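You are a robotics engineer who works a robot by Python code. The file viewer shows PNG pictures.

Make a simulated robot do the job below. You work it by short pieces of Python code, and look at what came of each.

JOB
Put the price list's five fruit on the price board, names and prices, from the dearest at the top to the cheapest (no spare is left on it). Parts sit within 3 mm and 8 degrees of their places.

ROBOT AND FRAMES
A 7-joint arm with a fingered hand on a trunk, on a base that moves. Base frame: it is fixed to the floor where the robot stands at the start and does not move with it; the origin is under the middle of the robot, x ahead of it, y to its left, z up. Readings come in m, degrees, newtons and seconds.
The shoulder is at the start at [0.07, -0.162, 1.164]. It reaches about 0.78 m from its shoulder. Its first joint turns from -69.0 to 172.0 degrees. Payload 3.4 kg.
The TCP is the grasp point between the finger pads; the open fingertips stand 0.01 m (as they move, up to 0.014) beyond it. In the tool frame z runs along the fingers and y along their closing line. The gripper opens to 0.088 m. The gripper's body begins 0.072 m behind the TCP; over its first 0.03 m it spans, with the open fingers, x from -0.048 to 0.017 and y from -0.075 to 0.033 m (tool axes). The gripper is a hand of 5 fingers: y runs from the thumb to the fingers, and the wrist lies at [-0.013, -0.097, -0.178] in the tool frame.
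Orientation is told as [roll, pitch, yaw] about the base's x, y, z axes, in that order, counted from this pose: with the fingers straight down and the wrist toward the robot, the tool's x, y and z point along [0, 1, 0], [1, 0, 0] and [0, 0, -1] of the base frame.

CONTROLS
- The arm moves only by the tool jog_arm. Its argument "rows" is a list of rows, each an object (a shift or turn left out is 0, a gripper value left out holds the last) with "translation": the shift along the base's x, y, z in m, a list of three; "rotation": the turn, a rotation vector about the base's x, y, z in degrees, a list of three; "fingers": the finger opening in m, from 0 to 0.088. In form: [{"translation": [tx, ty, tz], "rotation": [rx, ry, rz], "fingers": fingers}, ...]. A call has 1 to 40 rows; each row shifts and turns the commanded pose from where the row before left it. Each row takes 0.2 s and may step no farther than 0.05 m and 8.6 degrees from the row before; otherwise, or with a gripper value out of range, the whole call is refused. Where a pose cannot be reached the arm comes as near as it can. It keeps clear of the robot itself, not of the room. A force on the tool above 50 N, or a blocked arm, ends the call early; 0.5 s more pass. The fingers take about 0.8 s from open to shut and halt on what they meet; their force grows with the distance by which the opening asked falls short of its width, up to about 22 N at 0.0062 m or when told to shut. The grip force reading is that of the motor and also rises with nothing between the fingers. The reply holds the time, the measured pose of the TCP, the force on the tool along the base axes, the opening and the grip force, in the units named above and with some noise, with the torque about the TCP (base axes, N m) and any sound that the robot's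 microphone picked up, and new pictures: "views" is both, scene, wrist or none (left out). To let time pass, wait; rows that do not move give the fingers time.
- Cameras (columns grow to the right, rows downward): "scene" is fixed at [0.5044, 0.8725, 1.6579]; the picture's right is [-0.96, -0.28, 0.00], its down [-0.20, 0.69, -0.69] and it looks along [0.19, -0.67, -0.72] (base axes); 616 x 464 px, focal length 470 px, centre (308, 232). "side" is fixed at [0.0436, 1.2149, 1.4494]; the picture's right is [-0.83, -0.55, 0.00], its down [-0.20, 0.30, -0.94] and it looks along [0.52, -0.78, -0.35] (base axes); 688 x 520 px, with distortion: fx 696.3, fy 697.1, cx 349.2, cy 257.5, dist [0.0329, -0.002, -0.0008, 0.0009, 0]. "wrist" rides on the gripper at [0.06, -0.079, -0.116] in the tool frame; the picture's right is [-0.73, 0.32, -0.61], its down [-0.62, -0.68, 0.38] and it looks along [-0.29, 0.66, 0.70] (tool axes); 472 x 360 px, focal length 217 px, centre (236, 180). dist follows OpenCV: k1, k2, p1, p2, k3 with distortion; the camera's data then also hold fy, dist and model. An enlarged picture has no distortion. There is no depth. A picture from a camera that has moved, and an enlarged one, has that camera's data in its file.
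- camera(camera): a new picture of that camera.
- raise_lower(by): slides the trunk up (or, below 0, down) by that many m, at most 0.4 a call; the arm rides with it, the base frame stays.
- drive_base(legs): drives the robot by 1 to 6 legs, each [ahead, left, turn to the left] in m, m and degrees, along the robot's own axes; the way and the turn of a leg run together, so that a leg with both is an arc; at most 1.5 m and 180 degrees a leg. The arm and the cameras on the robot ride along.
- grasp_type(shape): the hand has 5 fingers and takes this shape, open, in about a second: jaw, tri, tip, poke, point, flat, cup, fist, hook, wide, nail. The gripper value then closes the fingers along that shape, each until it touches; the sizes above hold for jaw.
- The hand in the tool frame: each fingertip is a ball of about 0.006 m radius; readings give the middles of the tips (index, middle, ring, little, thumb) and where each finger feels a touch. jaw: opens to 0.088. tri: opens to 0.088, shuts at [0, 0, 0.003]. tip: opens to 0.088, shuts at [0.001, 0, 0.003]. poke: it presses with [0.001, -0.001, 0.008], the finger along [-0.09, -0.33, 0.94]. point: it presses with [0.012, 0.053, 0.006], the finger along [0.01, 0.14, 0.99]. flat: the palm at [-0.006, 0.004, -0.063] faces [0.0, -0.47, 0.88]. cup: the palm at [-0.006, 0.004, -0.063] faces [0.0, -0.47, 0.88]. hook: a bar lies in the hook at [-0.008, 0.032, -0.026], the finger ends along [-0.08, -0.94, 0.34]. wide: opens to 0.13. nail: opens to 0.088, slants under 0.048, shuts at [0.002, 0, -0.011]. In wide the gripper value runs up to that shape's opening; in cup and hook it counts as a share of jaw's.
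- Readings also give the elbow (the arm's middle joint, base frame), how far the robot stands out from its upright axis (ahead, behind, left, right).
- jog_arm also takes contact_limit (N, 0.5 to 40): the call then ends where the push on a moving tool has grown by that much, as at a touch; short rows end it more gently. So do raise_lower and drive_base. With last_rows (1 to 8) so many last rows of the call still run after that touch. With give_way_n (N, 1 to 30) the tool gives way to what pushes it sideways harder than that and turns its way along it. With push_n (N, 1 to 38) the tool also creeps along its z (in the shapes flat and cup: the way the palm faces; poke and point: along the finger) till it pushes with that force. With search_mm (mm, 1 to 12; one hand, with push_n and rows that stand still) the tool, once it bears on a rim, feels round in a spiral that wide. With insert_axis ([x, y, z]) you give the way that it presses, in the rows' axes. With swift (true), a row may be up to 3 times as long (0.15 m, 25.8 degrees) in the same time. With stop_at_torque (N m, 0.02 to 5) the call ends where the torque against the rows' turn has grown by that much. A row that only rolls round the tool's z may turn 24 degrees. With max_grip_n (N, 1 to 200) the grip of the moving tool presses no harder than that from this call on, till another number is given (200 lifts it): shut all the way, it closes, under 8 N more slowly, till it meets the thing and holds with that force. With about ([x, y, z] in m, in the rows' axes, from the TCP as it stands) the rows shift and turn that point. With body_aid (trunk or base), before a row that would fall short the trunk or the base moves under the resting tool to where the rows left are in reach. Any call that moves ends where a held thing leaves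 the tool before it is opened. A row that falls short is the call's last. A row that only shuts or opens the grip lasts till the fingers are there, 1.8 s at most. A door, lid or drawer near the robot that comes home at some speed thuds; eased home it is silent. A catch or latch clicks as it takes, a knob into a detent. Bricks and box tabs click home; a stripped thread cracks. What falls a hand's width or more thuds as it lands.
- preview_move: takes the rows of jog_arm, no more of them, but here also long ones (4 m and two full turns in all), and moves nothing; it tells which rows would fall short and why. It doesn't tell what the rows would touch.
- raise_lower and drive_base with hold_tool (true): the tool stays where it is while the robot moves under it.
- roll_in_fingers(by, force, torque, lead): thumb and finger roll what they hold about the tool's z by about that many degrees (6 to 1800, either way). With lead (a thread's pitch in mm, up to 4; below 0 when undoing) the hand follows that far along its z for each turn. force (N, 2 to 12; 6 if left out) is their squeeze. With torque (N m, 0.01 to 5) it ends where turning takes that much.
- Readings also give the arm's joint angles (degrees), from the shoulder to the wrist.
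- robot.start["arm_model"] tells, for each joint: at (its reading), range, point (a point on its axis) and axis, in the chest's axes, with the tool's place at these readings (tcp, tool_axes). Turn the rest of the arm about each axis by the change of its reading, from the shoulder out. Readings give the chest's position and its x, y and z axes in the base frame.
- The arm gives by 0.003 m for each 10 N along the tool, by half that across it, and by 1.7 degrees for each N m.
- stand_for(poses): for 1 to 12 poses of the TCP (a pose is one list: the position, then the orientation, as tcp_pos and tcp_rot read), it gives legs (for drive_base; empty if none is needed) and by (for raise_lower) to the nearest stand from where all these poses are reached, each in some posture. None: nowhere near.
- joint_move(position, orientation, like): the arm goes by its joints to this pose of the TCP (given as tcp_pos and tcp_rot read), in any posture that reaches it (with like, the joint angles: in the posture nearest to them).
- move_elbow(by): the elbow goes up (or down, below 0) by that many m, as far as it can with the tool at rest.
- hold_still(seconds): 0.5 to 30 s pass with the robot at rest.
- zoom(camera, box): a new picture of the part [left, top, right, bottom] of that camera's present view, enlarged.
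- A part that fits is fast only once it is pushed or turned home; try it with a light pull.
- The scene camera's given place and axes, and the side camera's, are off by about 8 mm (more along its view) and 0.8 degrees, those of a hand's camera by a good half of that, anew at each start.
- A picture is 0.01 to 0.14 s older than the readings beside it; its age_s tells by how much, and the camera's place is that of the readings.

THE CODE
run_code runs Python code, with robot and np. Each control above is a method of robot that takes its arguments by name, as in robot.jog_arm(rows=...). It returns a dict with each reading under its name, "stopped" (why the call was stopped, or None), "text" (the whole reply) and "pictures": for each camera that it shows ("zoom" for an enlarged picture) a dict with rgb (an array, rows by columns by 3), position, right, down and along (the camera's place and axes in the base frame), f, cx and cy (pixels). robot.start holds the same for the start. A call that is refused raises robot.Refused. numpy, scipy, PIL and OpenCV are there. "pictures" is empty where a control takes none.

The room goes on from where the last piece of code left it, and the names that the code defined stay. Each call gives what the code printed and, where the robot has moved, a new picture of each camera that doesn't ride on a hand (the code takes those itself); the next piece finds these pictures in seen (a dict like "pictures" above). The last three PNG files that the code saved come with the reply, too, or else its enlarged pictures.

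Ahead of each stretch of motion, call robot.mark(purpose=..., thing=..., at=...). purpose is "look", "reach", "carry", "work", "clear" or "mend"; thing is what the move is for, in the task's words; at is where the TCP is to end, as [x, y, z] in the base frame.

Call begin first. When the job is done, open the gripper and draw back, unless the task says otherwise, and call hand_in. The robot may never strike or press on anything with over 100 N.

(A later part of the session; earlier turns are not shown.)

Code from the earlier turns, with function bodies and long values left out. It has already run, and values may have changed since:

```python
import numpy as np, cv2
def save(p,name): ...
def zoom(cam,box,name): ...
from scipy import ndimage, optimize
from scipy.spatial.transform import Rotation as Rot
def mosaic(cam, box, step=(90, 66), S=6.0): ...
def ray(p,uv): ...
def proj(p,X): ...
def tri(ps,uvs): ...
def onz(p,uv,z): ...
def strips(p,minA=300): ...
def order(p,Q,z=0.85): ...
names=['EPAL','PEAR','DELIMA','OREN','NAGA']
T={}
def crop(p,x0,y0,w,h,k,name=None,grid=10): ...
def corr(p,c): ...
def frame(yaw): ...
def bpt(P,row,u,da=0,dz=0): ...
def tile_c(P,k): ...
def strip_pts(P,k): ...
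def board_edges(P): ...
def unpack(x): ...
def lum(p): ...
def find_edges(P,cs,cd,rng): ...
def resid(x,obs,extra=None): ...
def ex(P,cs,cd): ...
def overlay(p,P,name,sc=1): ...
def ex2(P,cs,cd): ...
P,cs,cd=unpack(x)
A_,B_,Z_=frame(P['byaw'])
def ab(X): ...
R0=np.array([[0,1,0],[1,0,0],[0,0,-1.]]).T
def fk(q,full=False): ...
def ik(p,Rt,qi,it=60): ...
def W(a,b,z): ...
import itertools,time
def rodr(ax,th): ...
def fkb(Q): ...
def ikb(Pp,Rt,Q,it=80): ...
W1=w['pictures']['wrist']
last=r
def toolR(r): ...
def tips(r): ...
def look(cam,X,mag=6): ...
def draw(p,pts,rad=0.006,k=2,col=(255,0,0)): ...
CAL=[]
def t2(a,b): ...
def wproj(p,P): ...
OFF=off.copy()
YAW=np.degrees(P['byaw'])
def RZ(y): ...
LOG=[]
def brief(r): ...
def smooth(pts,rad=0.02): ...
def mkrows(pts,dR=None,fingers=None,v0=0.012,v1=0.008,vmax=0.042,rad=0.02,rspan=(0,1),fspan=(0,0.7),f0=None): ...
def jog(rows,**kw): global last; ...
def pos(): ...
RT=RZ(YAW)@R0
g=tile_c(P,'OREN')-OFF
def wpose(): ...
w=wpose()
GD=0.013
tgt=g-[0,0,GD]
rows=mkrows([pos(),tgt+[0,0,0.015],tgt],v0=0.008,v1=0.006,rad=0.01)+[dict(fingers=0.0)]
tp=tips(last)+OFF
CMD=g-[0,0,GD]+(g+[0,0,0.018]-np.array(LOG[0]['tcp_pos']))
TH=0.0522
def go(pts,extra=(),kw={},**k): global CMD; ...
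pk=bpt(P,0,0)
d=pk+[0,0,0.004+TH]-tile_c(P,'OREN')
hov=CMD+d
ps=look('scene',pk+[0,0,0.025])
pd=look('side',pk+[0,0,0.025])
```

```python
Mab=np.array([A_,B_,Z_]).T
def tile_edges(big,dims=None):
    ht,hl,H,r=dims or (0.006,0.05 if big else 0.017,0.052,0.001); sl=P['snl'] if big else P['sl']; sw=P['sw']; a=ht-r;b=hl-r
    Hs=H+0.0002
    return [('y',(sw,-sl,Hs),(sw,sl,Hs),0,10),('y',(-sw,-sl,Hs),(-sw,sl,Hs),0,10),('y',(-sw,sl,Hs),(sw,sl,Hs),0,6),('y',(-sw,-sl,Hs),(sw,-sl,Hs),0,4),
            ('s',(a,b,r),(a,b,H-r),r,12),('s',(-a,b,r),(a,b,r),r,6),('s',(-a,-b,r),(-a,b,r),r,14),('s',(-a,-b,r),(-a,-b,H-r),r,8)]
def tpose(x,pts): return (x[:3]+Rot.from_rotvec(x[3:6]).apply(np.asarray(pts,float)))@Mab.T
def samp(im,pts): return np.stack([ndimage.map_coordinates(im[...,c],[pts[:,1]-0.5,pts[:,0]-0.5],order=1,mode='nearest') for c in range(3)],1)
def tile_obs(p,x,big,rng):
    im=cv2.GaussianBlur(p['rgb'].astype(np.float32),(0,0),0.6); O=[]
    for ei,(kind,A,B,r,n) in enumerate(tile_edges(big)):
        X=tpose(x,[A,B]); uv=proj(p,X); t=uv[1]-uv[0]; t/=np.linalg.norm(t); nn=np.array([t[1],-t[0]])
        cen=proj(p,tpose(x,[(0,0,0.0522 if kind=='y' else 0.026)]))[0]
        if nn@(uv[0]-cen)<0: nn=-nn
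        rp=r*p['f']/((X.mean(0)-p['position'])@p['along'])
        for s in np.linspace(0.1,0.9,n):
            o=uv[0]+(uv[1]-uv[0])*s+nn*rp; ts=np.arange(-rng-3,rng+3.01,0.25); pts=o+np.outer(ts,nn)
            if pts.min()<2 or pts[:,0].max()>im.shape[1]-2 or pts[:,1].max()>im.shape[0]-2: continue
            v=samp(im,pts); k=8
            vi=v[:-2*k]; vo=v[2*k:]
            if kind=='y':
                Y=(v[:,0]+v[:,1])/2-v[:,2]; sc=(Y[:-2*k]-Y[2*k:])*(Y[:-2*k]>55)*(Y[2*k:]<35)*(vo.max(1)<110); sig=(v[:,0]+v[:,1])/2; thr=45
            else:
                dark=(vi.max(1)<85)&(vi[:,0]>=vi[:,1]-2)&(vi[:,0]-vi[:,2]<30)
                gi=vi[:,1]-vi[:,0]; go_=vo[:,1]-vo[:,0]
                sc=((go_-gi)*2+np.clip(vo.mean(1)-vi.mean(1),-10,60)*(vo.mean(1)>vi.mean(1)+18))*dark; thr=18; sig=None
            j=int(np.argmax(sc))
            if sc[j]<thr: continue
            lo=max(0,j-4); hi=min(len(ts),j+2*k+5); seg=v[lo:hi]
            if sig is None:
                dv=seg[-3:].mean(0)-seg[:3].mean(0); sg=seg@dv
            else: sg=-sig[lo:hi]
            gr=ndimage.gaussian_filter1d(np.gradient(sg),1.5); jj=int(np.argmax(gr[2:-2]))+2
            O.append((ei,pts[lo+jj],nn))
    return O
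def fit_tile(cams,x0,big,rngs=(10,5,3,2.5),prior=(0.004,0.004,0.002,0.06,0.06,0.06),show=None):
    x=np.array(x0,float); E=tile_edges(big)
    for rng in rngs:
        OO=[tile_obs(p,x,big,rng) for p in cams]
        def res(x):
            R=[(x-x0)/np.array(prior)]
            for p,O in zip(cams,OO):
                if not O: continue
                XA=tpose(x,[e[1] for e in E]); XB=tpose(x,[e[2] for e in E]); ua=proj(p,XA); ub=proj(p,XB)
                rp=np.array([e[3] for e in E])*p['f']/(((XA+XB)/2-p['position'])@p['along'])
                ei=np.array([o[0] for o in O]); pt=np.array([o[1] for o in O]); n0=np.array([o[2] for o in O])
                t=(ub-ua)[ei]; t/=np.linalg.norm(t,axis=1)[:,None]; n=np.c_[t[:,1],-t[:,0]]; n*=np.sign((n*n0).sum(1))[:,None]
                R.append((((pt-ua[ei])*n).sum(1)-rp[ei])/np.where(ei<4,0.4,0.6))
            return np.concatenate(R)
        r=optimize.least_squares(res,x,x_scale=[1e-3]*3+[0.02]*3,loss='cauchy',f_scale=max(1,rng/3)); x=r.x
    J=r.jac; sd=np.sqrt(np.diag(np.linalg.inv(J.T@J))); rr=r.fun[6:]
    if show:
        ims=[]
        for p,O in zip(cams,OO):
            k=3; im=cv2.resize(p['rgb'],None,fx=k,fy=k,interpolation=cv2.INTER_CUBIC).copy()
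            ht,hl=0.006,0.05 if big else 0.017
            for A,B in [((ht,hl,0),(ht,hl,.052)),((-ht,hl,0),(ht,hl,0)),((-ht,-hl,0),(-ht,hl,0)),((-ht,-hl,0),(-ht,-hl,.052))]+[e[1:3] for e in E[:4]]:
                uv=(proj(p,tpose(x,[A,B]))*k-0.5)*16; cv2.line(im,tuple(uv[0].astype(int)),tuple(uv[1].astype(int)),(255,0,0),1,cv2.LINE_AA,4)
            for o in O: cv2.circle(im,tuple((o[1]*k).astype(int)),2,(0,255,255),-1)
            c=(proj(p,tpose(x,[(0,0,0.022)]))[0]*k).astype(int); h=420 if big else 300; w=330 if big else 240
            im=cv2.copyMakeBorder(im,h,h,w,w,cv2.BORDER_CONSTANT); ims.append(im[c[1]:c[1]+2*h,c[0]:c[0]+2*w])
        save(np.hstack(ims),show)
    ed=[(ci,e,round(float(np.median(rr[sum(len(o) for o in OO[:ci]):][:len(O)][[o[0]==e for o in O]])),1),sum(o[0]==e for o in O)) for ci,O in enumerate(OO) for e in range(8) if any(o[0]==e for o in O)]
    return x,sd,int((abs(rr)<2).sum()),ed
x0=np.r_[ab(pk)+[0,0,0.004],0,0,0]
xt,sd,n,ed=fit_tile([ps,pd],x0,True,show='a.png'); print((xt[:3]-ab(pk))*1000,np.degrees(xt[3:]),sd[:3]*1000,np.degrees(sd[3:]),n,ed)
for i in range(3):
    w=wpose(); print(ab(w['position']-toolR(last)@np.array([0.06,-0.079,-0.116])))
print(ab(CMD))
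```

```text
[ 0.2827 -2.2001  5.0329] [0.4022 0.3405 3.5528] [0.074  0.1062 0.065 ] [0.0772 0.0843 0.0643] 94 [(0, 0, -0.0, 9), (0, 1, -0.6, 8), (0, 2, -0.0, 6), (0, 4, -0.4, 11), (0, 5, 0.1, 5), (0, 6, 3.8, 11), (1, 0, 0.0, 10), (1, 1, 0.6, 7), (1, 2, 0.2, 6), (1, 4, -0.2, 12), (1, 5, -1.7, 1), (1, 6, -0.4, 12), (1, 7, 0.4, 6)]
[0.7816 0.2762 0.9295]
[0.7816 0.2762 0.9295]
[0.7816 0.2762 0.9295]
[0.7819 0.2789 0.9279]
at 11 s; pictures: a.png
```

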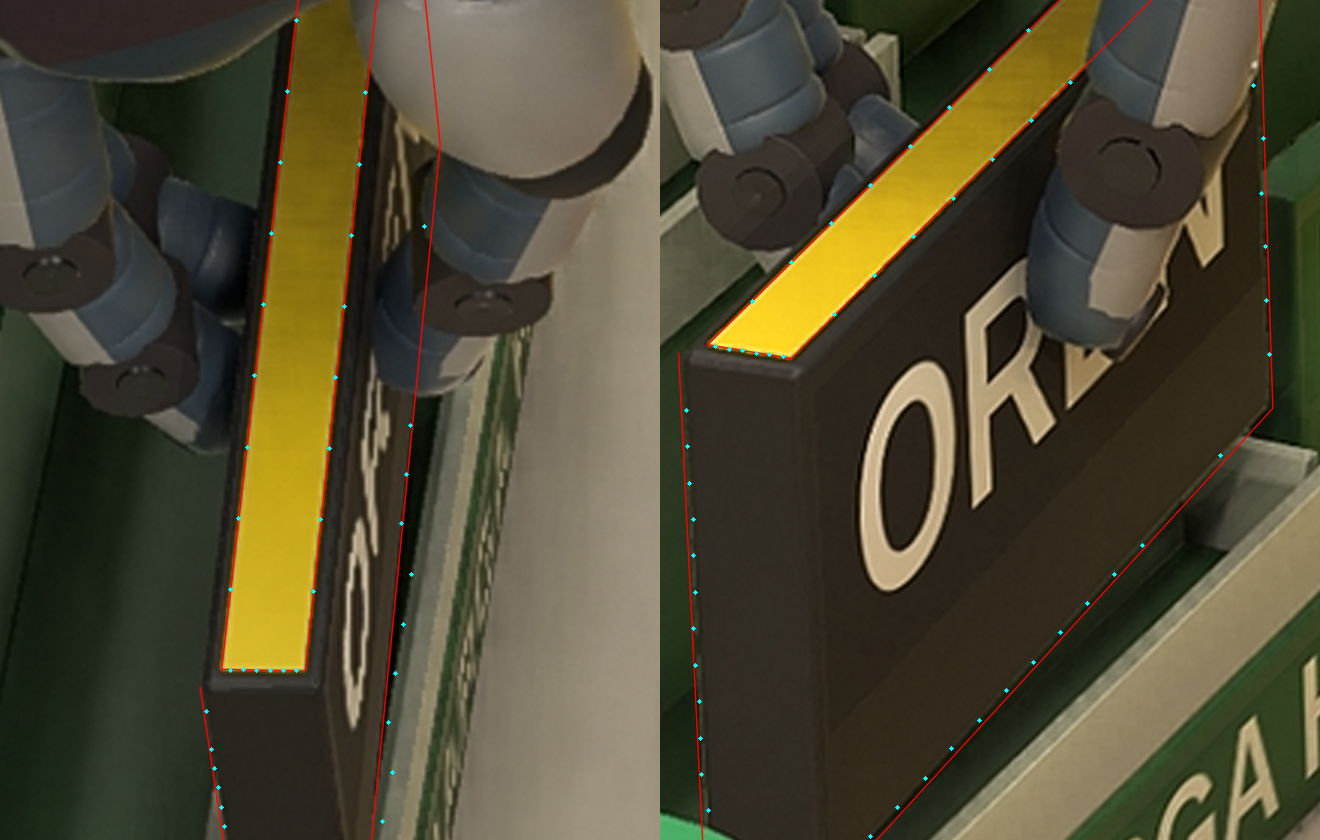

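```python
RC=RT.copy()
def nudge(d_ab,rot_ab=(0,0,0),n=2,still=1,**kw):
    global CMD,RC
    d=Mab@np.array(d_ab,float); rv=Mab@np.array(rot_ab,float)
    rows=[dict(translation=[float(v) for v in d/n],rotation=[float(v) for v in rv/n]) for _ in range(n)]+[dict(translation=[0,0,0])]*still
    r=jog(rows,**kw); CMD=CMD+d; RC=Rot.from_rotvec(np.radians(rv)).as_matrix()@RC; print('   meas-cmd mm',ab(pos()-CMD)*1000); return r
def measure(pk,big,x0=None,show='a.png',**k):
    global ps,pd
    ps=look('scene',pk+[0,0,0.025]); pd=look('side',pk+[0,0,0.025])
    xt,sd,n,ed=fit_tile([ps,pd],x0,big,show=show,**k)
    print('   tile-pocket mm',((xt[:3]-ab(pk))*1000).round(2),'rot',np.degrees(xt[3:]).round(2),'sd',(sd[:3]*1000).round(2),np.degrees(sd[3:]).round(2),'n',n); return xt
nudge([0,0,-0.002],[0,0,-3.55])
xt=measure(pk,True,np.r_[ab(pk)+[0,-0.001,0.003],0,0,0]); print(last['fingertips'])
```

```text
t 12.0 ab [0.7828 0.2766 0.9262] rot [0.1, 0.3, 7.9] F [-0.6, 0.9, -0.5] Tq [0.01, -0.01, -0.02] w 0.0076 g 12.0 q [ 111   36 -130  119 -127   68  -65] stop None
   meas-cmd mm [ 0.9219 -2.3094  0.3308]
   tile-pocket mm [-0.21  0.05  2.77] rot [0.56 0.7  0.24] sd [0.09 0.11 0.06] [0.08 0.1  0.06] n 85
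[[0.0083, 0.0074, 0.0029], [-0.0073, 0.0078, 0.0036], [-0.0209, -0.0045, -0.0556], [-0.0309, -0.0053, -0.0593], [-0.0001, -0.0123, 0.0025]]
at 12 s; pictures: scene, side, a.png
```

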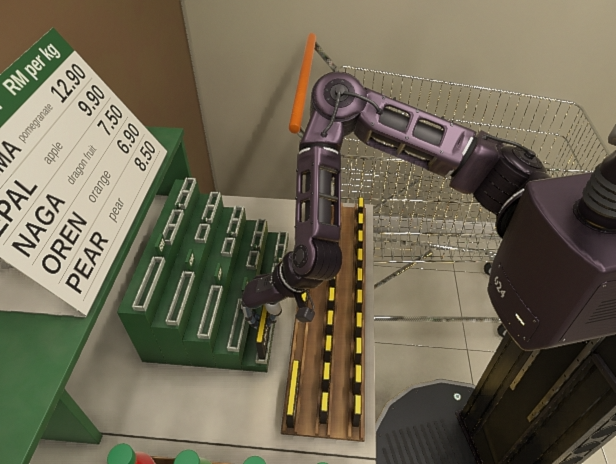

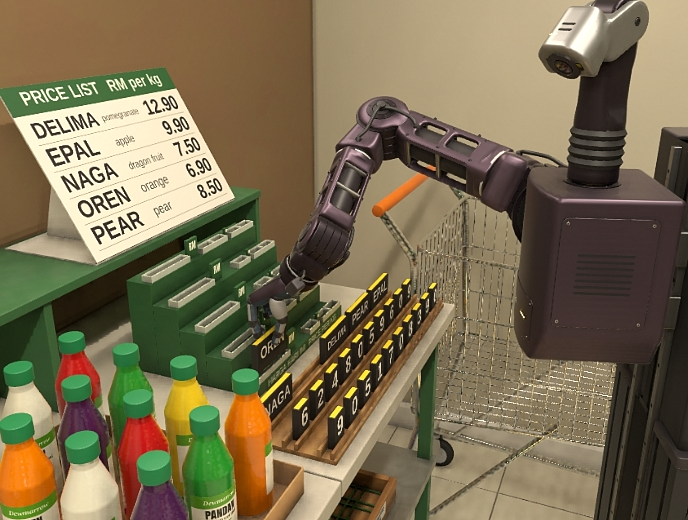

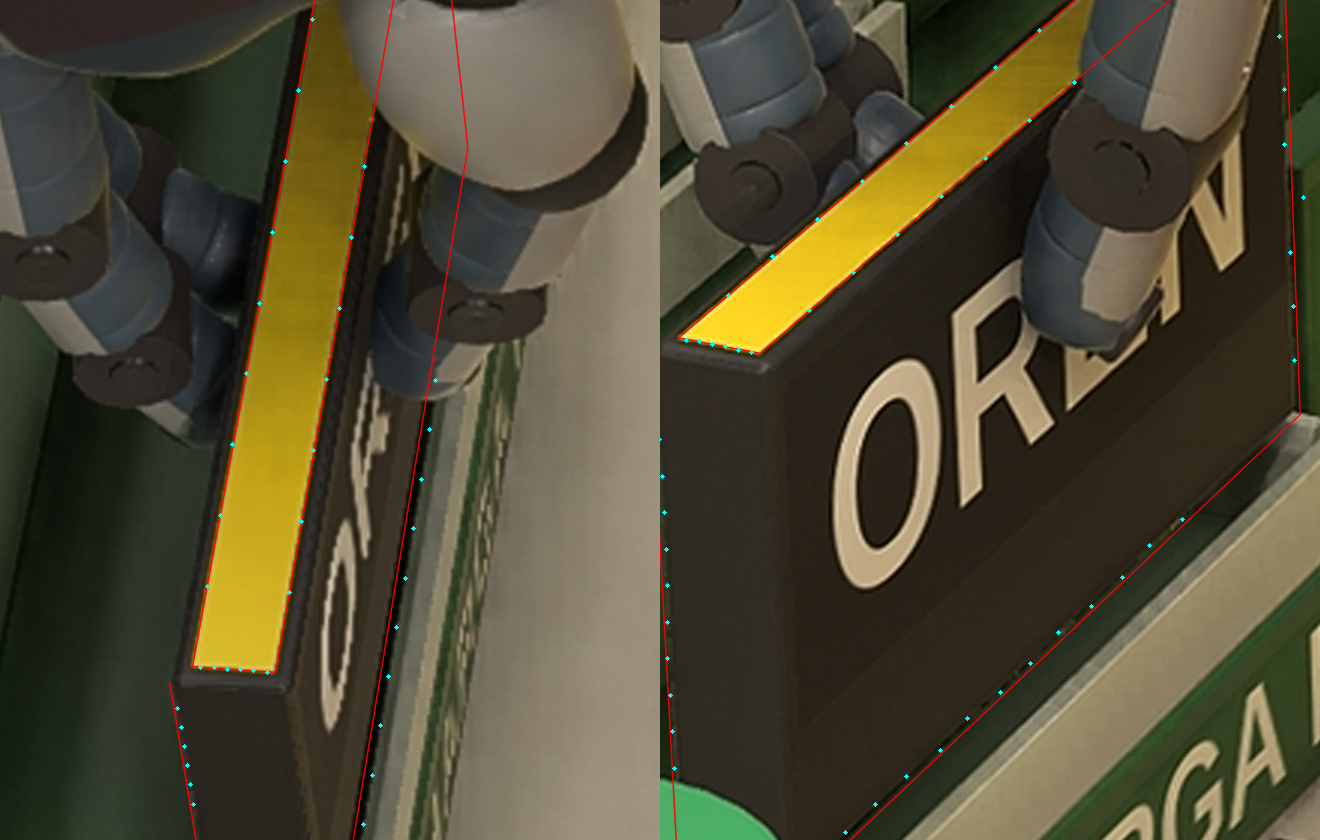

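```python
def lower(dz,lat=(0,0),rot=(0,0,0),lim=5):
    global CMD,RC
    # first row takes the side correction, then straight down, easing in
    n=max(2,int(np.ceil(dz/0.0035))); wts=np.ones(n); wts[-1]=0.6; wts/=wts.sum()
    rows=[dict(translation=[0,0,float(-dz*w_)]) for w_ in wts]
    rv=Mab@np.array(rot,float)
    if np.any(lat) or np.any(rot):
        l=Mab@np.array([lat[0],lat[1],0]); rows[0]['translation']=[float(l[0]),float(l[1]),rows[0]['translation'][2]]; rows[0]['rotation']=[float(v) for v in rv]
    r=jog(rows,contact_limit=lim); CMD=CMD+np.sum([q['translation'] for q in rows],axis=0); RC=Rot.from_rotvec(np.radians(rv)).as_matrix()@RC
    print('   meas-cmd mm',ab(pos()-CMD)*1000); return r
lower(0.0140)
xt=measure(pk,True,np.r_[ab(pk)+[0,0,-0.0105],0,0,0]); print(last['text'])
```

```text
t 13.4 ab [0.7826 0.2784 0.9181] rot [0.1, 0.3, 8.0] F [0.6, 1.5, -1.2] Tq [0.01, -0.04, -0.02] w 0.0077 g 12.0 q [ 110   36 -131  118 -129   68  -64] stop stopped in row 4: the force on the tool changed by as much as was asked; the commanded pose now lies on the row's line, as far along as the tool got
   meas-cmd mm [ 0.6681 -0.5246  6.2308]
   tile-pocket mm [-1.08  0.7  -6.64] rot [ 0.18  1.35 -0.45] sd [0.1  0.23 0.11] [0.18 0.13 0.1 ] n 66
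t: 13.4
tcp_pos: [0.7125, 0.4269, 0.9181]
tcp_rot: [0.1, 0.3, 8.0]
ft_force: [0.6, 1.5, -1.2]
torque: [0.01, -0.04, -0.02]
gripper_width: 0.0077
grip_force: 12.0
shape: tri
fingertips: [[0.0083, 0.0074, 0.0029], [-0.0078, 0.008, 0.0028], [-0.0209, -0.0036, -0.0545], [-0.0309, -0.0053, -0.0593], [-0.0001, -0.0123, 0.0025]]
touch: [[0.0077, 0.0043, 0.0025], [-0.0082, 0.0042, 0.0024], -, -, [-0.0001, -0.0077, 0.0015]]
joint angles: [109.5, 35.5, -130.6, 118.3, -128.6, 68.3, -63.9]
elbow: [0.6452, 0.1802, 1.2375]
joints allow a turn about the tool's z of: [80.0, -60.0]
trunk travel left (down, up): [-0.651, 0.289]
robot x, y, heading: [0.2039, 0.309, 28.3]
stands out: [0.538, 0.261, 0.261, 0.399]
chest position: [0.2092, 0.3105, 1.1646]
chest axes: [[0.8793, 0.4762, -0.0008], [-0.4762, 0.8793, 0.0016], [0.0015, -0.001, 1.0]]
stopped in row 4: the force on the tool changed by as much as was asked; the commanded pose now lies on the row's line, as far along as the tool got
at 13 s; pictures: scene, side, a.png
```

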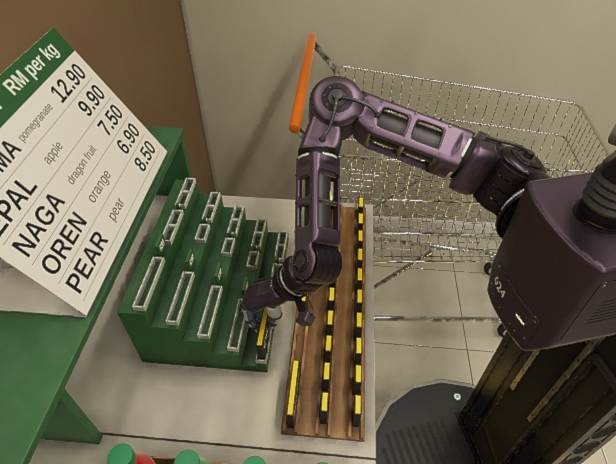

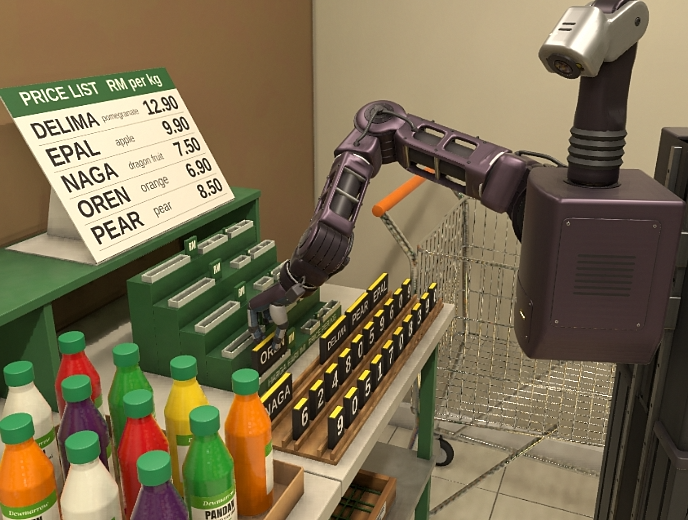

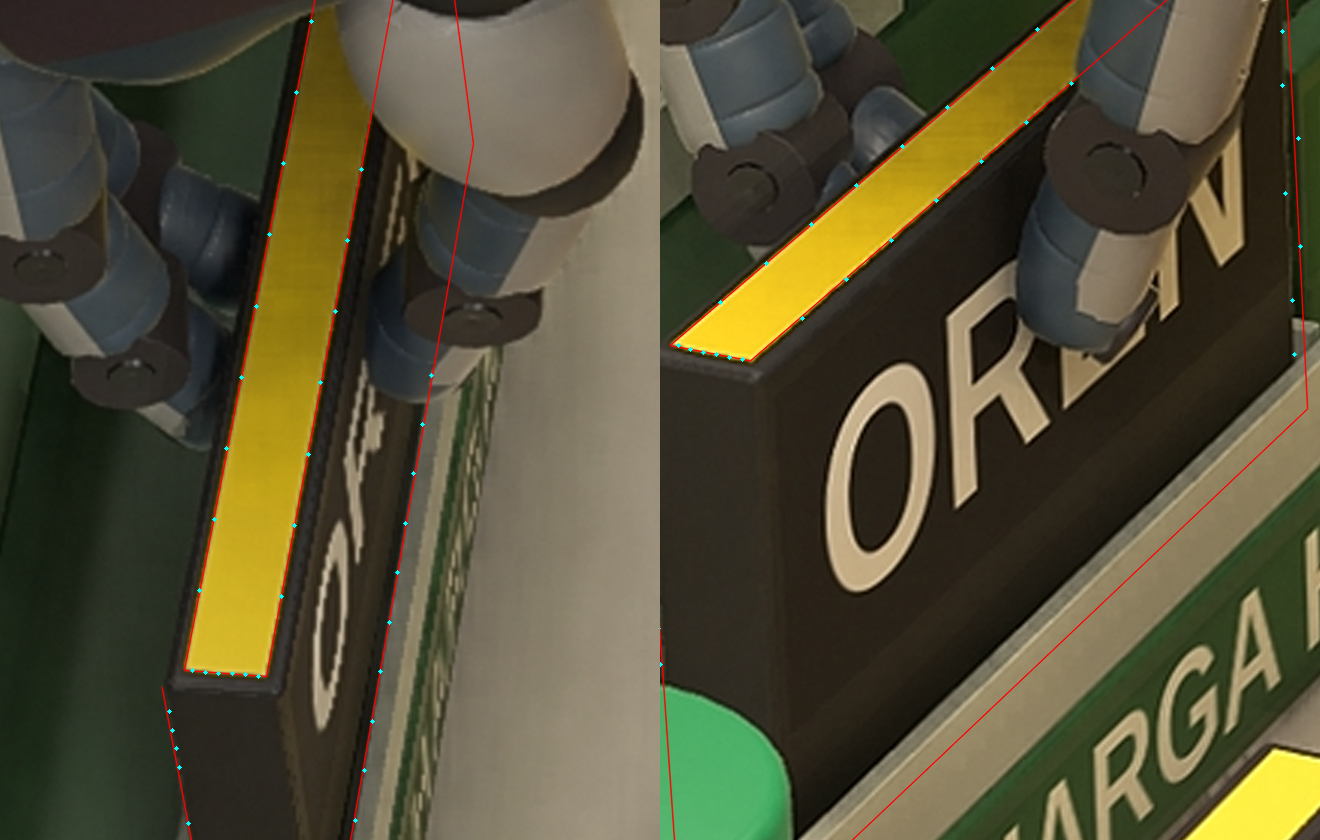

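```python
CMD[2]=pos()[2]
lower(0.0046,lim=10)
xt=measure(pk,True,np.r_[ab(pk)+[0,0,-0.0105],0,0,0]); print(last['fingertips'],last['chest position'])
```

```text
t 14.3 ab [0.7814 0.2788 0.9131] rot [0.1, 0.2, 8.0] F [0.0, 0.1, -0.3] Tq [0.02, 0.01, 0.01] w 0.0078 g 12.6 q [ 109   35 -131  118 -129   68  -64] stop None
   meas-cmd mm [-0.4691 -0.0924 -0.4   ]
   tile-pocket mm [ -0.49   0.71 -11.01] rot [ 0.19  0.86 -0.36] sd [0.09 0.16 0.08] [0.12 0.11 0.08] n 73
[[0.0083, 0.0074, 0.0029], [-0.0078, 0.008, 0.0028], [-0.0209, -0.0036, -0.0545], [-0.0309, -0.0053, -0.0593], [-0.0001, -0.0123, 0.0025]] [0.2092, 0.3106, 1.1647]
at 14 s; pictures: scene, side, a.png
```

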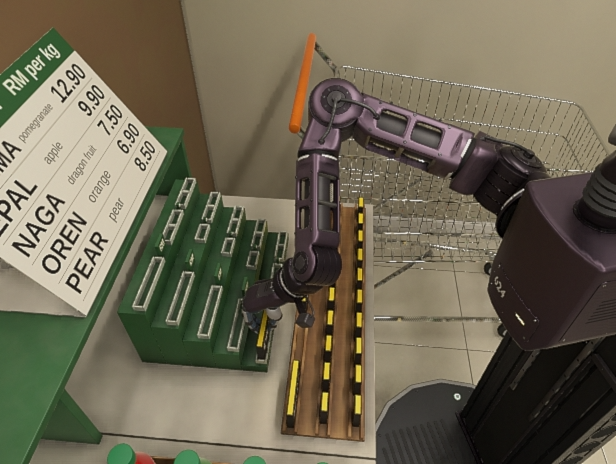

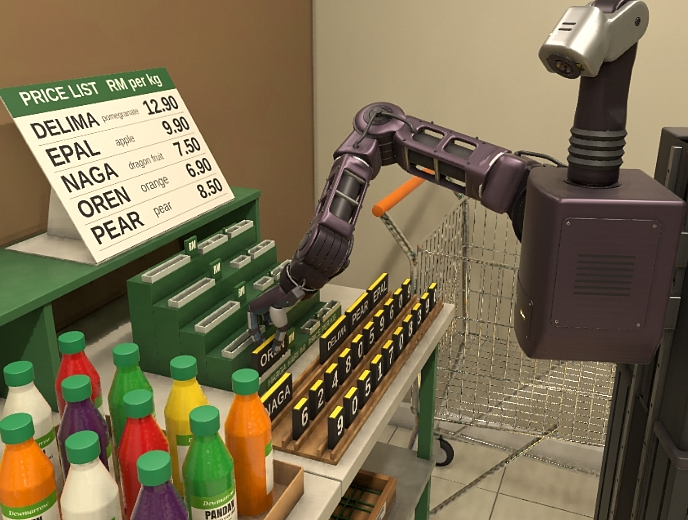

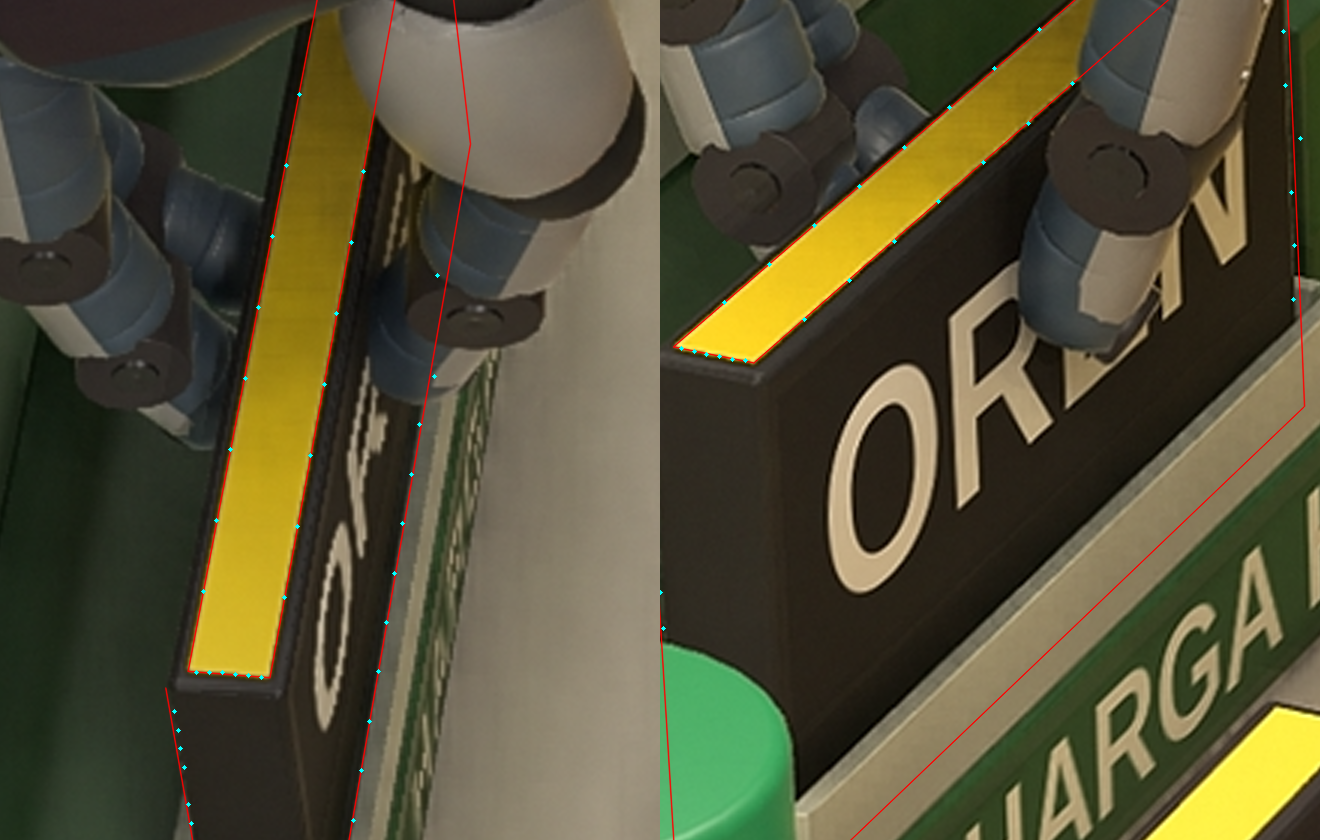

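```python
U={'n':0.0,'1':P['u1'],'2':P['u2'],'3':P['u3'],'4':P['u4']}
FLOOR=-0.011
placed={'OREN':(0,'n')}
def tbox(k):
    hl=0.05 if k in names else 0.017
    top=ab(bpt(P,placed[k][0],U[placed[k][1]],0,FLOOR+TH)) if k in placed else ab(tile_c(P,k))
    return (top-[0.006,hl,TH],top+[0.006,hl,0])
def obstacles(skip=()):
    O={k:tbox(k) for k in T if k not in skip}; o=ab(bpt(P,0,0))
    for r in range(5):
        a=o[0]+r*0.048; z=o[2]+r*0.036
        O['step%d'%r]=(np.array([a-0.0115,o[1]-0.285,0.8]),np.array([o[0]+0.23,o[1]+0.066,z-0.011]))
        O['rim%d'%r]=(np.array([a-0.01,o[1]-0.276,0.8]),np.array([a+0.01,o[1]+0.054,z]))
        O['RM%d'%r]=(np.array([a-0.004,0.194,0.8]),np.array([a+0.003,0.225,z+0.027]))
        O['dot%d'%r]=(np.array([a-0.004,o[1]-0.190,0.8]),np.array([a+0.003,o[1]-0.180,z+0.01]))
    O['shelf']=(np.array([1.03,-0.15,0.8]),np.array([1.3,0.9,1.055])); O['sign']=(np.array([1.05,0,0.8]),np.array([1.3,0.4,1.09]))
    O['bottles']=(np.array([0.68,0.52,0.8]),np.array([1.1,0.9,1.05]))
    return O
HAND=np.array([(0.007,0.021,0.003,.006),(-0.008,0.021,0.003,.006),(0,-0.021,0.002,.0065),(0.007,0.030,-0.008,.006),(-0.008,0.034,-0.006,.006),(0,-0.029,-0.012,.007),(0.007,0.036,-0.028,.007),(-0.008,0.043,-0.026,.007),(-0.021,0.022,-0.029,.006),(-0.021,0,-0.032,.006),(-0.032,0.015,-0.036,.006),(0,-0.037,-0.04,.011),(0.06,-0.079,-0.116,.025)])
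def clearance(pts,held=None,rad=0.02,trim=(0,0)):
    C=smooth(pts,rad); s=np.r_[0,np.cumsum(np.linalg.norm(np.diff(C,axis=0),axis=1))]; ss=np.arange(trim[0],s[-1]-trim[1],0.002)
    C=ab(np.array([np.interp(ss,s,C[:,j]) for j in range(3)]).T+OFF); O=obstacles([held] if held else [])
    out=[]
    hp=C[:,None]+np.c_[HAND[:,1],HAND[:,0],-HAND[:,2]][None]
    for k,(lo,hi) in O.items():
        d=np.linalg.norm(np.maximum(0,np.maximum(lo-hp,hp-hi)),axis=2)-HAND[:,3]; out.append((round(d.min()*1000,1),'hand',k))
        if held:
            hl=0.05 if held in names else 0.017; l2=C+[-0.006,-hl,GD-TH]; h2=C+[0.006,hl,GD]
            d=np.linalg.norm(np.maximum(0,np.maximum(lo-h2,l2-hi)),axis=1); out.append((round(d.min()*1000,1),'tile',k))
    return [(float(a),b,c) for a,b,c in sorted(out)[:4]]
def up(p,z): return np.array([p[0],p[1],z])
def reach_path(k):
    g=tile_c(P,k)-OFF-[0,0,GD]
    best=None
    for h1,h2 in sorted(itertools.product(np.arange(0.042,0.08,0.006),np.arange(0.05,0.2,0.01)),key=lambda h:h[0]*2+h[1]):
        pts=[CMD,CMD+[0,0,h1],g+[0,0,h2],g]; c=clearance(pts,rad=[0.02,0.028],trim=(0.024,0.026))
        if best is None or c[0][0]>best[1][0][0]+0.3: best=(pts,c)
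        if c[0][0]>=8: break
    return best
def reach_rows(k,yaw):
    pts,c=reach_path(k); dR=RZ(yaw)@R0@RC.T
    rows=mkrows(pts,dR,v0=0.01,v1=0.005,rad=[0.02,0.028],rspan=(0.2,0.8)); print('reach',k,T[k]['ch'],'heights',round(pts[1][2]-pts[0][2],3),round(pts[2][2]-pts[3][2],3),c,len(rows)); return pts,rows
pts,rows=reach_rows('M1',YAW-3.5)
print(robot.preview_move(rows=rows)['text'])
```

```text
reach M1 0 heights 0.042 0.05 [(10.3, 'hand', 'OREN'), (12.8, 'hand', 'M1'), (15.1, 'hand', 'rim1'), (19.2, 'hand', 'EPAL')] 13
every row is in reach
fingertips at the last pose, as now bent (base frame): [[0.656, 0.11, 0.893], [0.66, 0.094, 0.893], [0.65, 0.08, 0.951], [0.65, 0.07, 0.955], [0.639, 0.099, 0.894]]
at 14 s; pictures: scene, side
```

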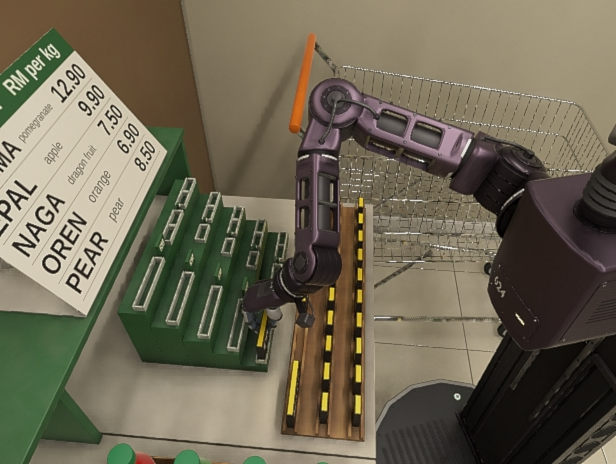

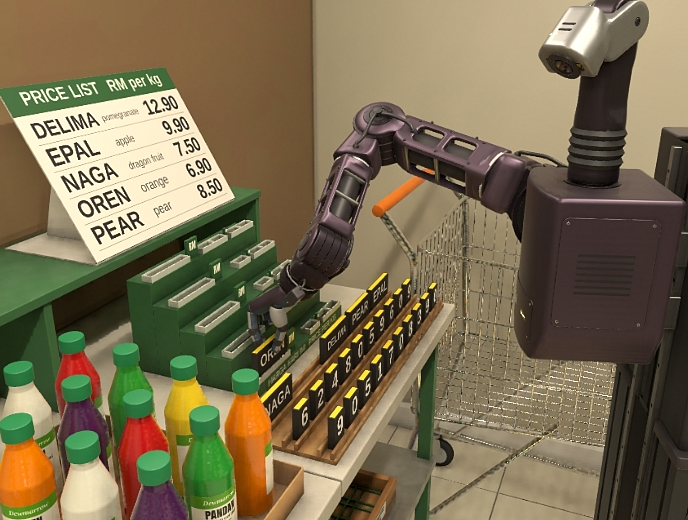

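```python
def clear_rows(rows,held=None,trim=(0,0),start=None):
    st=CMD if start is None else start
    K=st+np.vstack([np.zeros(3),np.cumsum([q.get('translation',[0,0,0]) for q in rows],axis=0)])
    tt=np.arange(0,0.2*len(rows)+0.6,0.02); C=np.array([np.interp(tt,0.2*np.arange(len(K)),K[:,j]) for j in range(3)]).T
    F=C.copy()
    for i in range(1,len(F)): F[i]=F[i-1]+(C[i]-F[i-1])*0.02/0.15
    C=np.vstack([C,F]); C=C[(np.linalg.norm(C-K[0],axis=1)>trim[0])&(np.linalg.norm(C-K[-1],axis=1)>trim[1])]
    C=ab(C+OFF); O=obstacles([held] if held else []); out=[]
    hp=C[:,None]+np.c_[HAND[:,1],HAND[:,0],-HAND[:,2]][None]
    for k,(lo,hi) in O.items():
        d=np.linalg.norm(np.maximum(0,np.maximum(lo-hp,hp-hi)),axis=2)-HAND[:,3]; out.append((round(d.min()*1000,1),'hand',k))
        if held:
            hl=0.05 if held in names else 0.017; l2=C+[-0.006,-hl,GD-TH]; h2=C+[0.006,hl,GD]
            d=np.linalg.norm(np.maximum(0,np.maximum(lo-h2,l2-hi)),axis=1); out.append((round(d.min()*1000,1),'tile',k))
    return [(float(a),b,c) for a,b,c in sorted(out)[:4]]
def plan(end,yaw,held,H1,H2,trim,need,rad,v1):
    dR=RZ(yaw)@R0@RC.T; best=None
    cand=[(h1,h2) for h1 in H1 for h2 in H2]
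    cand.sort(key=lambda h:h[0]+h[1]+np.linalg.norm(end+[0,0,h[1]]-CMD-[0,0,h[0]]))
    for h1,h2 in cand:
        pts=[CMD,CMD+[0,0,h1],end+[0,0,h2],end]; rows=mkrows(pts,dR,v0=0.009,v1=v1,rad=rad,rspan=(0.25,0.8)); c=clear_rows(rows,held,trim)
        if best is None or c[0][0]>best[1][0][0]+0.3: best=(rows,c,h1,h2)
        if c[0][0]>=need: break
    print('   plan h %.3f %.3f rows %d'%(best[2],best[3],len(best[0])),best[1]); return best[0],dR
def run(rows,dR=None,**kw):
    global CMD,RC
    r=jog(rows,**kw); CMD=CMD+np.sum([q.get('translation',[0,0,0]) for q in rows],axis=0)
    if dR is not None: RC=dR@RC
    print('   meas-cmd mm',(ab(pos()-CMD)*1000).round(1),'tips',[last['fingertips'][i] for i in (0,1,4)]); return r
def label(k): return (k+' name tile') if k in names else 'digit tile '+T[k]['ch']
def fl(v): return [float(z) for z in v]
OPEN=0.030
def release(k):
    robot.mark(purpose='clear',thing=label(k),at=fl(CMD)); jog([dict(fingers=OPEN)])
def pick(k,yaw,prev=None,grip=12):
    g=tile_c(P,k)-OFF-[0,0,GD]
    rows,dR=plan(g,yaw,None,np.arange(0.048,0.08,0.008),np.arange(0.055,0.16,0.01),(0.024,0.026),9,[0.022,0.028],0.005)
    pv=robot.preview_move(rows=rows)['text']
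    if not pv.startswith('every row'): print(pv); raise RuntimeError('reach')
    if prev: release(prev)
    robot.mark(purpose='reach',thing=label(k),at=fl(g))
    r=run(rows+[dict(fingers=0.0)],dR,max_grip_n=grip)
    if r['stopped'] or not(0.005<r['gripper_width']<0.014): raise RuntimeError('grasp')
pick('M1',YAW-3.5,prev='OREN')
def check(k,show=None):
    lo,hi=tbox(k); c=Mab@np.r_[(lo[:2]+hi[:2])/2,lo[2]]
    print(k,end=''); return measure(c,k in names,np.r_[ab(c),0,0,0],show=show)
xr=check('M1','a.png'); check('OREN','b.png')
```

```text
plan h 0.048 0.055 rows 14 [(11.4, 'hand', 'OREN'), (11.7, 'hand', 'M1'), (16.3, 'hand', 'rim1'), (18.2, 'hand', 'EPAL')]
would fall short: row 9 (row 9: joint 4 at its end (1 is at the shoulder); short by 0.02 m and 0.0 degrees; another posture of the arm reaches the last pose; with body_aid the robot looks for a place from which the rows are in reach)
fingertips at the last pose, as now bent (base frame): [[0.657, 0.11, 0.893], [0.66, 0.094, 0.893], [0.65, 0.08, 0.951], [0.65, 0.07, 0.955], [0.639, 0.1, 0.894]]
Traceback (most recent call last):
  File "code27", line 45, in <module>
    pick('M1',YAW-3.5,prev='OREN')
    ~~~~^^^^^^^^^^^^^^^^^^^^^^^^^^
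  File "code27", line 40, in pick
    if not pv.startswith('every row'): print(pv); raise RuntimeError('reach')
                                                  ^^^^^^^^^^^^^^^^^^^^^^^^^^^
RuntimeError: reach
at 14 s; pictures: scene, side
```

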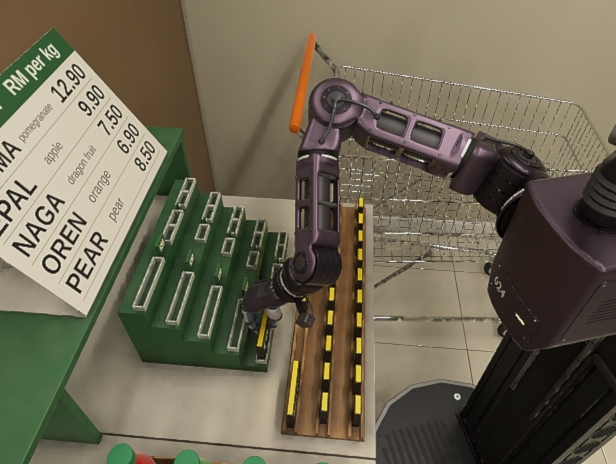

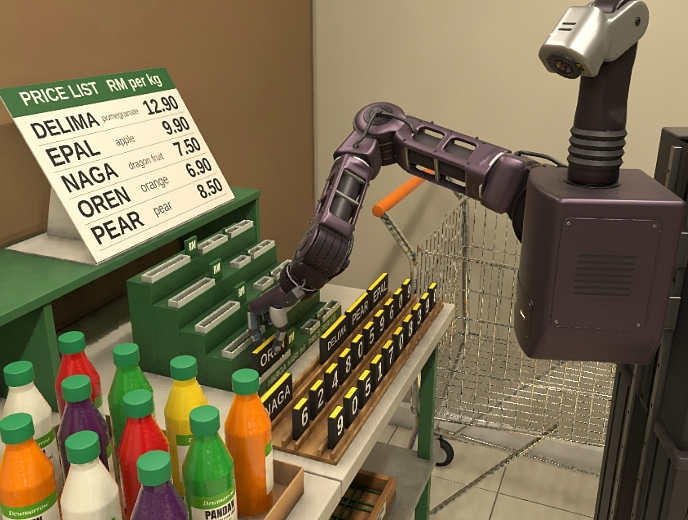

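```python
need=['M0','M1','M2','M3','M4','M5','M8','F0','F1','F3','F4','F5','F6','F7','F8','F9','NAGA','DELIMA']
PL=[]
for k in need:
    for h in (0,0.075): PL.append((k+('+' if h else ''),tile_c(P,k)-OFF-[0,0,GD-h]))
for r_,u in [(0,'4'),(2,'4'),(4,'4'),(4,'n'),(3,'n')]:
    for h in (0,0.06): PL.append(('p%d%s'%(r_,u)+('+' if h else ''),bpt(P,r_,U[u],0,0.03+h)-OFF))
ch=np.array(last['chest position']); hd0=28.45; qn=np.array(last['joint angles'])
def evalst(stands,PL=PL,yaw=YAW-3.5):
    Pp=[];Rt=[]
    for da,db,dh,dz in stands:
        Rz=RZ(-(hd0+dh))
        for n_,c in PL: Pp.append(Rz@(c-ch-W(da,db,dz))); Rt.append(Rz@RZ(yaw)@R0)
    Q,e,m,pts=ikb(np.array(Pp),np.array(Rt),np.tile(qn,(len(Pp),1)))
    return np.where(e<0.002,m.min(1),-e*1000-20).reshape(len(stands),-1),m.argmin(1).reshape(len(stands),-1)+1,Q.reshape(len(stands),-1,7)
st=[(0,0,0,dz) for dz in (-0.2,-0.1,0,0.05,0.08,0.11,0.14,0.17,0.2)]
sc,jm,Q=evalst(st)
for j,(n_,c) in enumerate(PL): print('%-8s'%n_,' '.join('%4d/%d'%(sc[i,j],jm[i,j]) for i in range(len(st))))
```

```text
M0         16/4   11/4   15/4   19/4   13/3    2/3   -6/3  -10/3  -47/5
M0+        -9/6   14/4   11/4   13/4   15/4   17/4   17/5    8/3   -3/3
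M1          7/4    2/4    6/4   10/5    3/5   -6/3  -22/5  -32/5  -36/5
M1+       -28/6    5/4    2/4    4/4    6/4    9/4    6/5    0/5  -13/3
M2        -11/6   -4/4    0/4    0/5   -8/5  -16/5  -21/5  -26/5  -30/5
M2+       -30/6   -1/4   -4/4   -2/4    0/4    2/4   -3/5  -12/5  -19/5
M3        -19/6   -9/4   -5/4   -2/5   -8/5  -13/5  -18/5  -22/5  -25/5
M3+       -21/6  -16/6   -9/4   -7/4   -4/4   -1/4   -5/5  -11/5  -16/5
M4         -6/6  -11/4   -7/4   -1/4   -5/5  -10/5  -13/5  -16/5  -18/5
M4+        -9/6   -7/4  -11/4   -9/4   -6/4   -3/4   -3/5   -8/5  -12/5
M5         -3/4   -9/4   -5/4   -3/6   -3/6   -3/5   -6/5   -8/5  -10/5
M5+         0/6   -6/4   -9/4   -7/4   -5/4   -3/6   -3/6   -2/6   -4/5
M8         16/4   11/4    9/3    6/3    5/6    4/6    3/6    3/6    4/6
M8+        11/6   14/4   11/4   10/3    8/3    7/3    6/3    5/6    4/6
F0          9/4    4/4    8/4   12/4   12/3    4/3   -1/3   -4/3  -56/5
F0+         9/2    7/4    4/4    6/4    8/4   11/4   14/4    8/3    1/3
F1          0/4   -5/4   -1/4    3/4    3/3   -2/3   -6/3  -43/5  -46/5
F1+       -25/6   -2/4   -5/4   -3/4   -1/4    1/4    5/4    0/3   -4/3
F3        -25/6  -21/4  -15/4  -14/5  -20/5  -24/5  -28/5  -30/5  -31/5
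F3+       -28/6  -21/6  -20/4  -17/4  -14/4  -10/4  -17/5  -22/5  -26/5
F4        -14/4  -23/4  -17/4  -10/5  -15/5  -18/5  -20/5  -21/5  -21/5
F4+       -14/6  -18/4  -23/4  -20/4  -16/4  -12/4  -13/5  -17/5  -19/5
F5        -12/4  -21/4  -15/4  -13/6  -13/6  -12/6  -10/6  -10/5  -11/5
F5+        -4/6  -16/4  -21/4  -18/4  -14/4  -12/6  -13/6  -13/6  -11/6
F6         -7/4  -14/4  -10/4   -6/6   -7/6   -8/6   -9/6   -8/6   -6/6
F6+         2/6  -10/4  -14/4  -12/4   -9/4   -5/4   -7/6   -8/6   -9/6
F7          0/4   -6/4   -2/4    0/3   -1/3   -2/6   -4/6   -4/6   -4/6
F7+         6/6   -2/4   -6/4   -4/4   -1/4    0/3   -1/3   -2/3   -3/6
F8          9/4    4/4    7/4    5/3    3/3    1/6    0/6    0/6    0/6
F8+         9/6    7/4    4/4    5/4    7/4    6/3    4/3    2/3    1/6
F9         16/6   15/4   10/2    7/6    5/6    4/6    2/6    1/6    1/6
F9+        10/6   17/6   14/2   11/2   10/2    8/6    6/6    5/6    3/6
NAGA       16/6   16/3   12/6   10/6   10/6    9/6    9/6   10/6   11/6
NAGA+      13/6   17/6   15/3   13/3   12/6   11/6   10/6    9/6    9/6
DELIMA      2/6    0/4    4/4    5/6    3/5    0/5   -4/5   -7/5   -9/5
DELIMA+     0/6    2/6    0/4    2/4    4/6    5/6    5/5    1/5   -2/5
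p04        -5/6    8/6   22/4   21/5   15/5   10/5    5/5    0/5   -3/5
p04+       -8/6   -1/6   14/6   22/4   23/4   21/5   15/5   10/5    5/5
p24         5/6   12/6   21/6   27/6   30/6   34/6   32/5   28/5   25/5
p24+        3/6    8/6   15/6   20/6   23/6   27/6   30/6   34/6   32/5
p44       -22/7   12/7   22/7   25/7   27/7   28/7   29/7   30/7   30/7
p44+      -57/7    3/7   17/7   21/7   23/7   25/7   27/7   28/7   29/7
p4n       -30/6   14/6   20/6   22/6   24/6   25/6   27/6   29/6   31/6
p4n+      -61/6    8/6   17/6   19/6   21/6   22/6   24/6   25/6   27/6
p3n        10/6   16/6   20/6   21/6   22/6   23/6   25/6   27/6   29/6
p3n+        4/6   13/6   17/6   19/6   20/6   21/6   22/6   23/6   25/6
at 14 s; pictures: none, as the robot has not moved
```

```python
sel=['M0','F0','F1','F3','F3+','F4','F4+','F5','F5+','F6+','F7','F9','F9+','M8','NAGA','p04+','p44','p44+','p4n','p4n+']
PL2=[p for p in PL if p[0] in sel]; print([p[0] for p in PL2])
st=list(itertools.product([-0.12,-0.09,-0.06,-0.03,0],[-0.24,-0.18,-0.12,-0.06,0,0.06],[-20,-10,0,12,25],[0,0.06,0.12]))
t0=time.time(); sc,jm,Q=evalst(st,PL2); print(time.time()-t0)
for i in np.argsort(-sc.min(1))[:22]: print(st[i],' '.join('%3d/%d'%(a,b) for a,b in zip(sc[i],jm[i])))
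```

```text
['M0', 'M8', 'F0', 'F1', 'F3', 'F3+', 'F4', 'F4+', 'F5', 'F5+', 'F6+', 'F7', 'F9', 'F9+', 'NAGA', 'p04+', 'p44', 'p44+', 'p4n', 'p4n+']
7.519401788711548
(0, 0.06, -20, 0.06)  30/5   9/6  22/5   9/5  -1/5  -5/4  -3/5  -8/4  -2/6  -8/4  -5/4   2/6   4/2   6/2  13/6  30/6  -1/7  -6/7  24/2  21/6
(-0.06, 0, 12, 0.06)  24/5   5/6  14/2  13/4  -6/5  -8/4  -8/5 -12/4  -6/6 -12/4  -8/4  -2/6   5/3   8/3  10/6  33/4   8/7   5/7  24/6  20/6
(-0.06, -0.06, 12, 0.06)  15/5   8/6  12/4   5/4  -7/5 -12/4  -7/6 -11/4  -7/6  -8/4  -1/4   2/6   9/6  11/3  12/6  22/6  21/7  17/7  23/6  19/6
(-0.09, -0.06, 25, 0.06)  15/2   5/6   5/2   7/2  -6/5  -8/4  -4/5 -10/4  -7/6 -12/6  -7/6  -2/6   6/6   7/3  10/6  33/4  10/7   7/7  23/6  18/6
(-0.09, 0, 25, 0.06)  16/2   2/6   6/2   5/2   3/5  -3/4  -4/5  -8/4  -5/5 -10/4 -13/6  -6/6   2/6   3/6   8/6  33/2  -7/7 -12/7  24/6  19/6
(-0.03, 0.06, 0, 0.06)  29/5   4/6  26/2  18/4  -3/5  -5/4  -9/5 -11/4  -7/5 -13/4 -12/4  -4/6   4/3   9/4  10/6  33/6   1/7  -1/7  25/6  22/6
(0, 0.06, -20, 0.12)  18/5   6/6  -2/5  -8/5 -13/5   1/4 -13/5  -1/4  -9/5  -2/6   0/6   0/6   2/6   4/2  12/6  29/5  -3/7  -1/7  24/2  24/2
(-0.03, -0.06, 0, 0.06)   7/5  10/6   8/4  -6/5  -6/5 -13/4  -8/6 -11/4  -3/6  -6/4   1/4   5/3   8/6   9/2  13/6  19/6  28/7  24/6  22/6  18/6
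(-0.03, 0, 0, 0.06)  18/5   8/6  17/4   8/4  -9/5 -11/4  -6/5 -13/4  -8/6 -11/4  -6/4   1/3   8/6  13/6  12/6  25/6  16/7  13/7  24/6  20/6
(0, -0.06, -10, 0.06)   4/5   9/6  -1/5  -9/5  -7/6 -14/4  -6/6 -10/4   0/6  -4/4   3/4   6/6   0/2   0/2  11/6  19/6  29/6  25/6  21/2  17/6
(0, 0, -10, 0.06)  13/5   9/6  12/5   0/5  -9/5 -13/4  -7/6 -14/4  -7/6 -11/4  -5/4   3/3   4/2   5/2  12/6  23/6  22/7  18/7  24/6  21/6
(0, 0.06, -10, 0.06)  26/5   6/6  24/5  13/5  -8/5  -8/4  -9/5 -13/4  -6/6 -14/4 -11/4  -1/6   6/6  11/2  11/6  29/6   8/7   5/7  26/6  22/6
(-0.06, 0.06, 12, 0.06)  28/2   1/6  18/2  15/2   6/4  -1/4  -4/5  -8/4  -8/5 -11/4 -12/4  -7/6   1/6   4/3   8/6  40/4 -10/7 -14/7  25/6  21/6
(-0.06, 0, 12, 0)  22/2   6/6  13/2   7/4  -7/4 -11/4 -10/4 -15/4 -10/4 -15/4 -11/4   0/4   7/3  10/3  10/6  25/6   5/7   0/7  20/6  15/6
(-0.06, -0.06, 12, 0)  15/4   9/6   6/4  -1/4 -10/4 -15/4 -10/4 -15/4  -6/4 -11/4  -4/4   4/3  10/3  13/3  12/6  13/6  17/7  12/7  19/6   9/4
(-0.03, 0, -10, 0.12)   0/5   8/6 -10/5 -15/5 -13/5  -1/4  -9/5  -1/4  -2/6  -2/6   2/6   2/6   5/6   7/2  13/6  25/5   9/7   9/7  12/4  15/4
(-0.06, -0.12, 25, 0.12)   5/5   7/6  -2/2  -6/5 -15/5  -8/4  -9/6 -13/6  -7/6  -8/6  -2/6   1/6   7/6   8/6  12/6  17/5  31/6  23/6  25/6  21/6
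(-0.03, 0.06, -10, 0.12)   8/5   7/6   5/5  -9/5 -15/5   0/5 -13/5  -1/4 -10/5  -1/4  -2/6  -1/6   4/6   8/6  13/6  31/5 -16/7 -10/7  30/6  26/6
(-0.06, 0.06, 25, 0.06)  16/2  -3/6   6/2   1/2   1/2   0/4   0/5  -7/4  -5/5 -13/4 -16/4 -12/6  -4/6  -2/4   3/6  26/2 -10/7 -13/7  22/6  16/6
(0, -0.12, 0, 0.06)  -3/5   9/6  -6/3 -16/5 -12/6 -16/4  -5/6 -10/4   0/3  -1/4   8/4   7/6   0/2   1/2  11/6  12/6  25/6  21/6  20/6  16/6
(-0.06, -0.12, 25, 0.06)   9/5   7/6   1/2   0/5  -8/5 -16/4 -12/6 -15/6  -8/6  -8/4   0/4   2/6   8/6   9/3  10/6  22/4  23/6  16/6  21/6  16/6
(-0.06, -0.06, 25, 0.06)  10/2   3/6   0/2   1/2  -7/5 -14/4  -9/5 -16/4 -12/6 -16/6  -9/4  -3/6   5/3   6/3   8/6  26/4  20/7  16/6  21/6  17/6
at 14 s; pictures: none, as the robot has not moved
```

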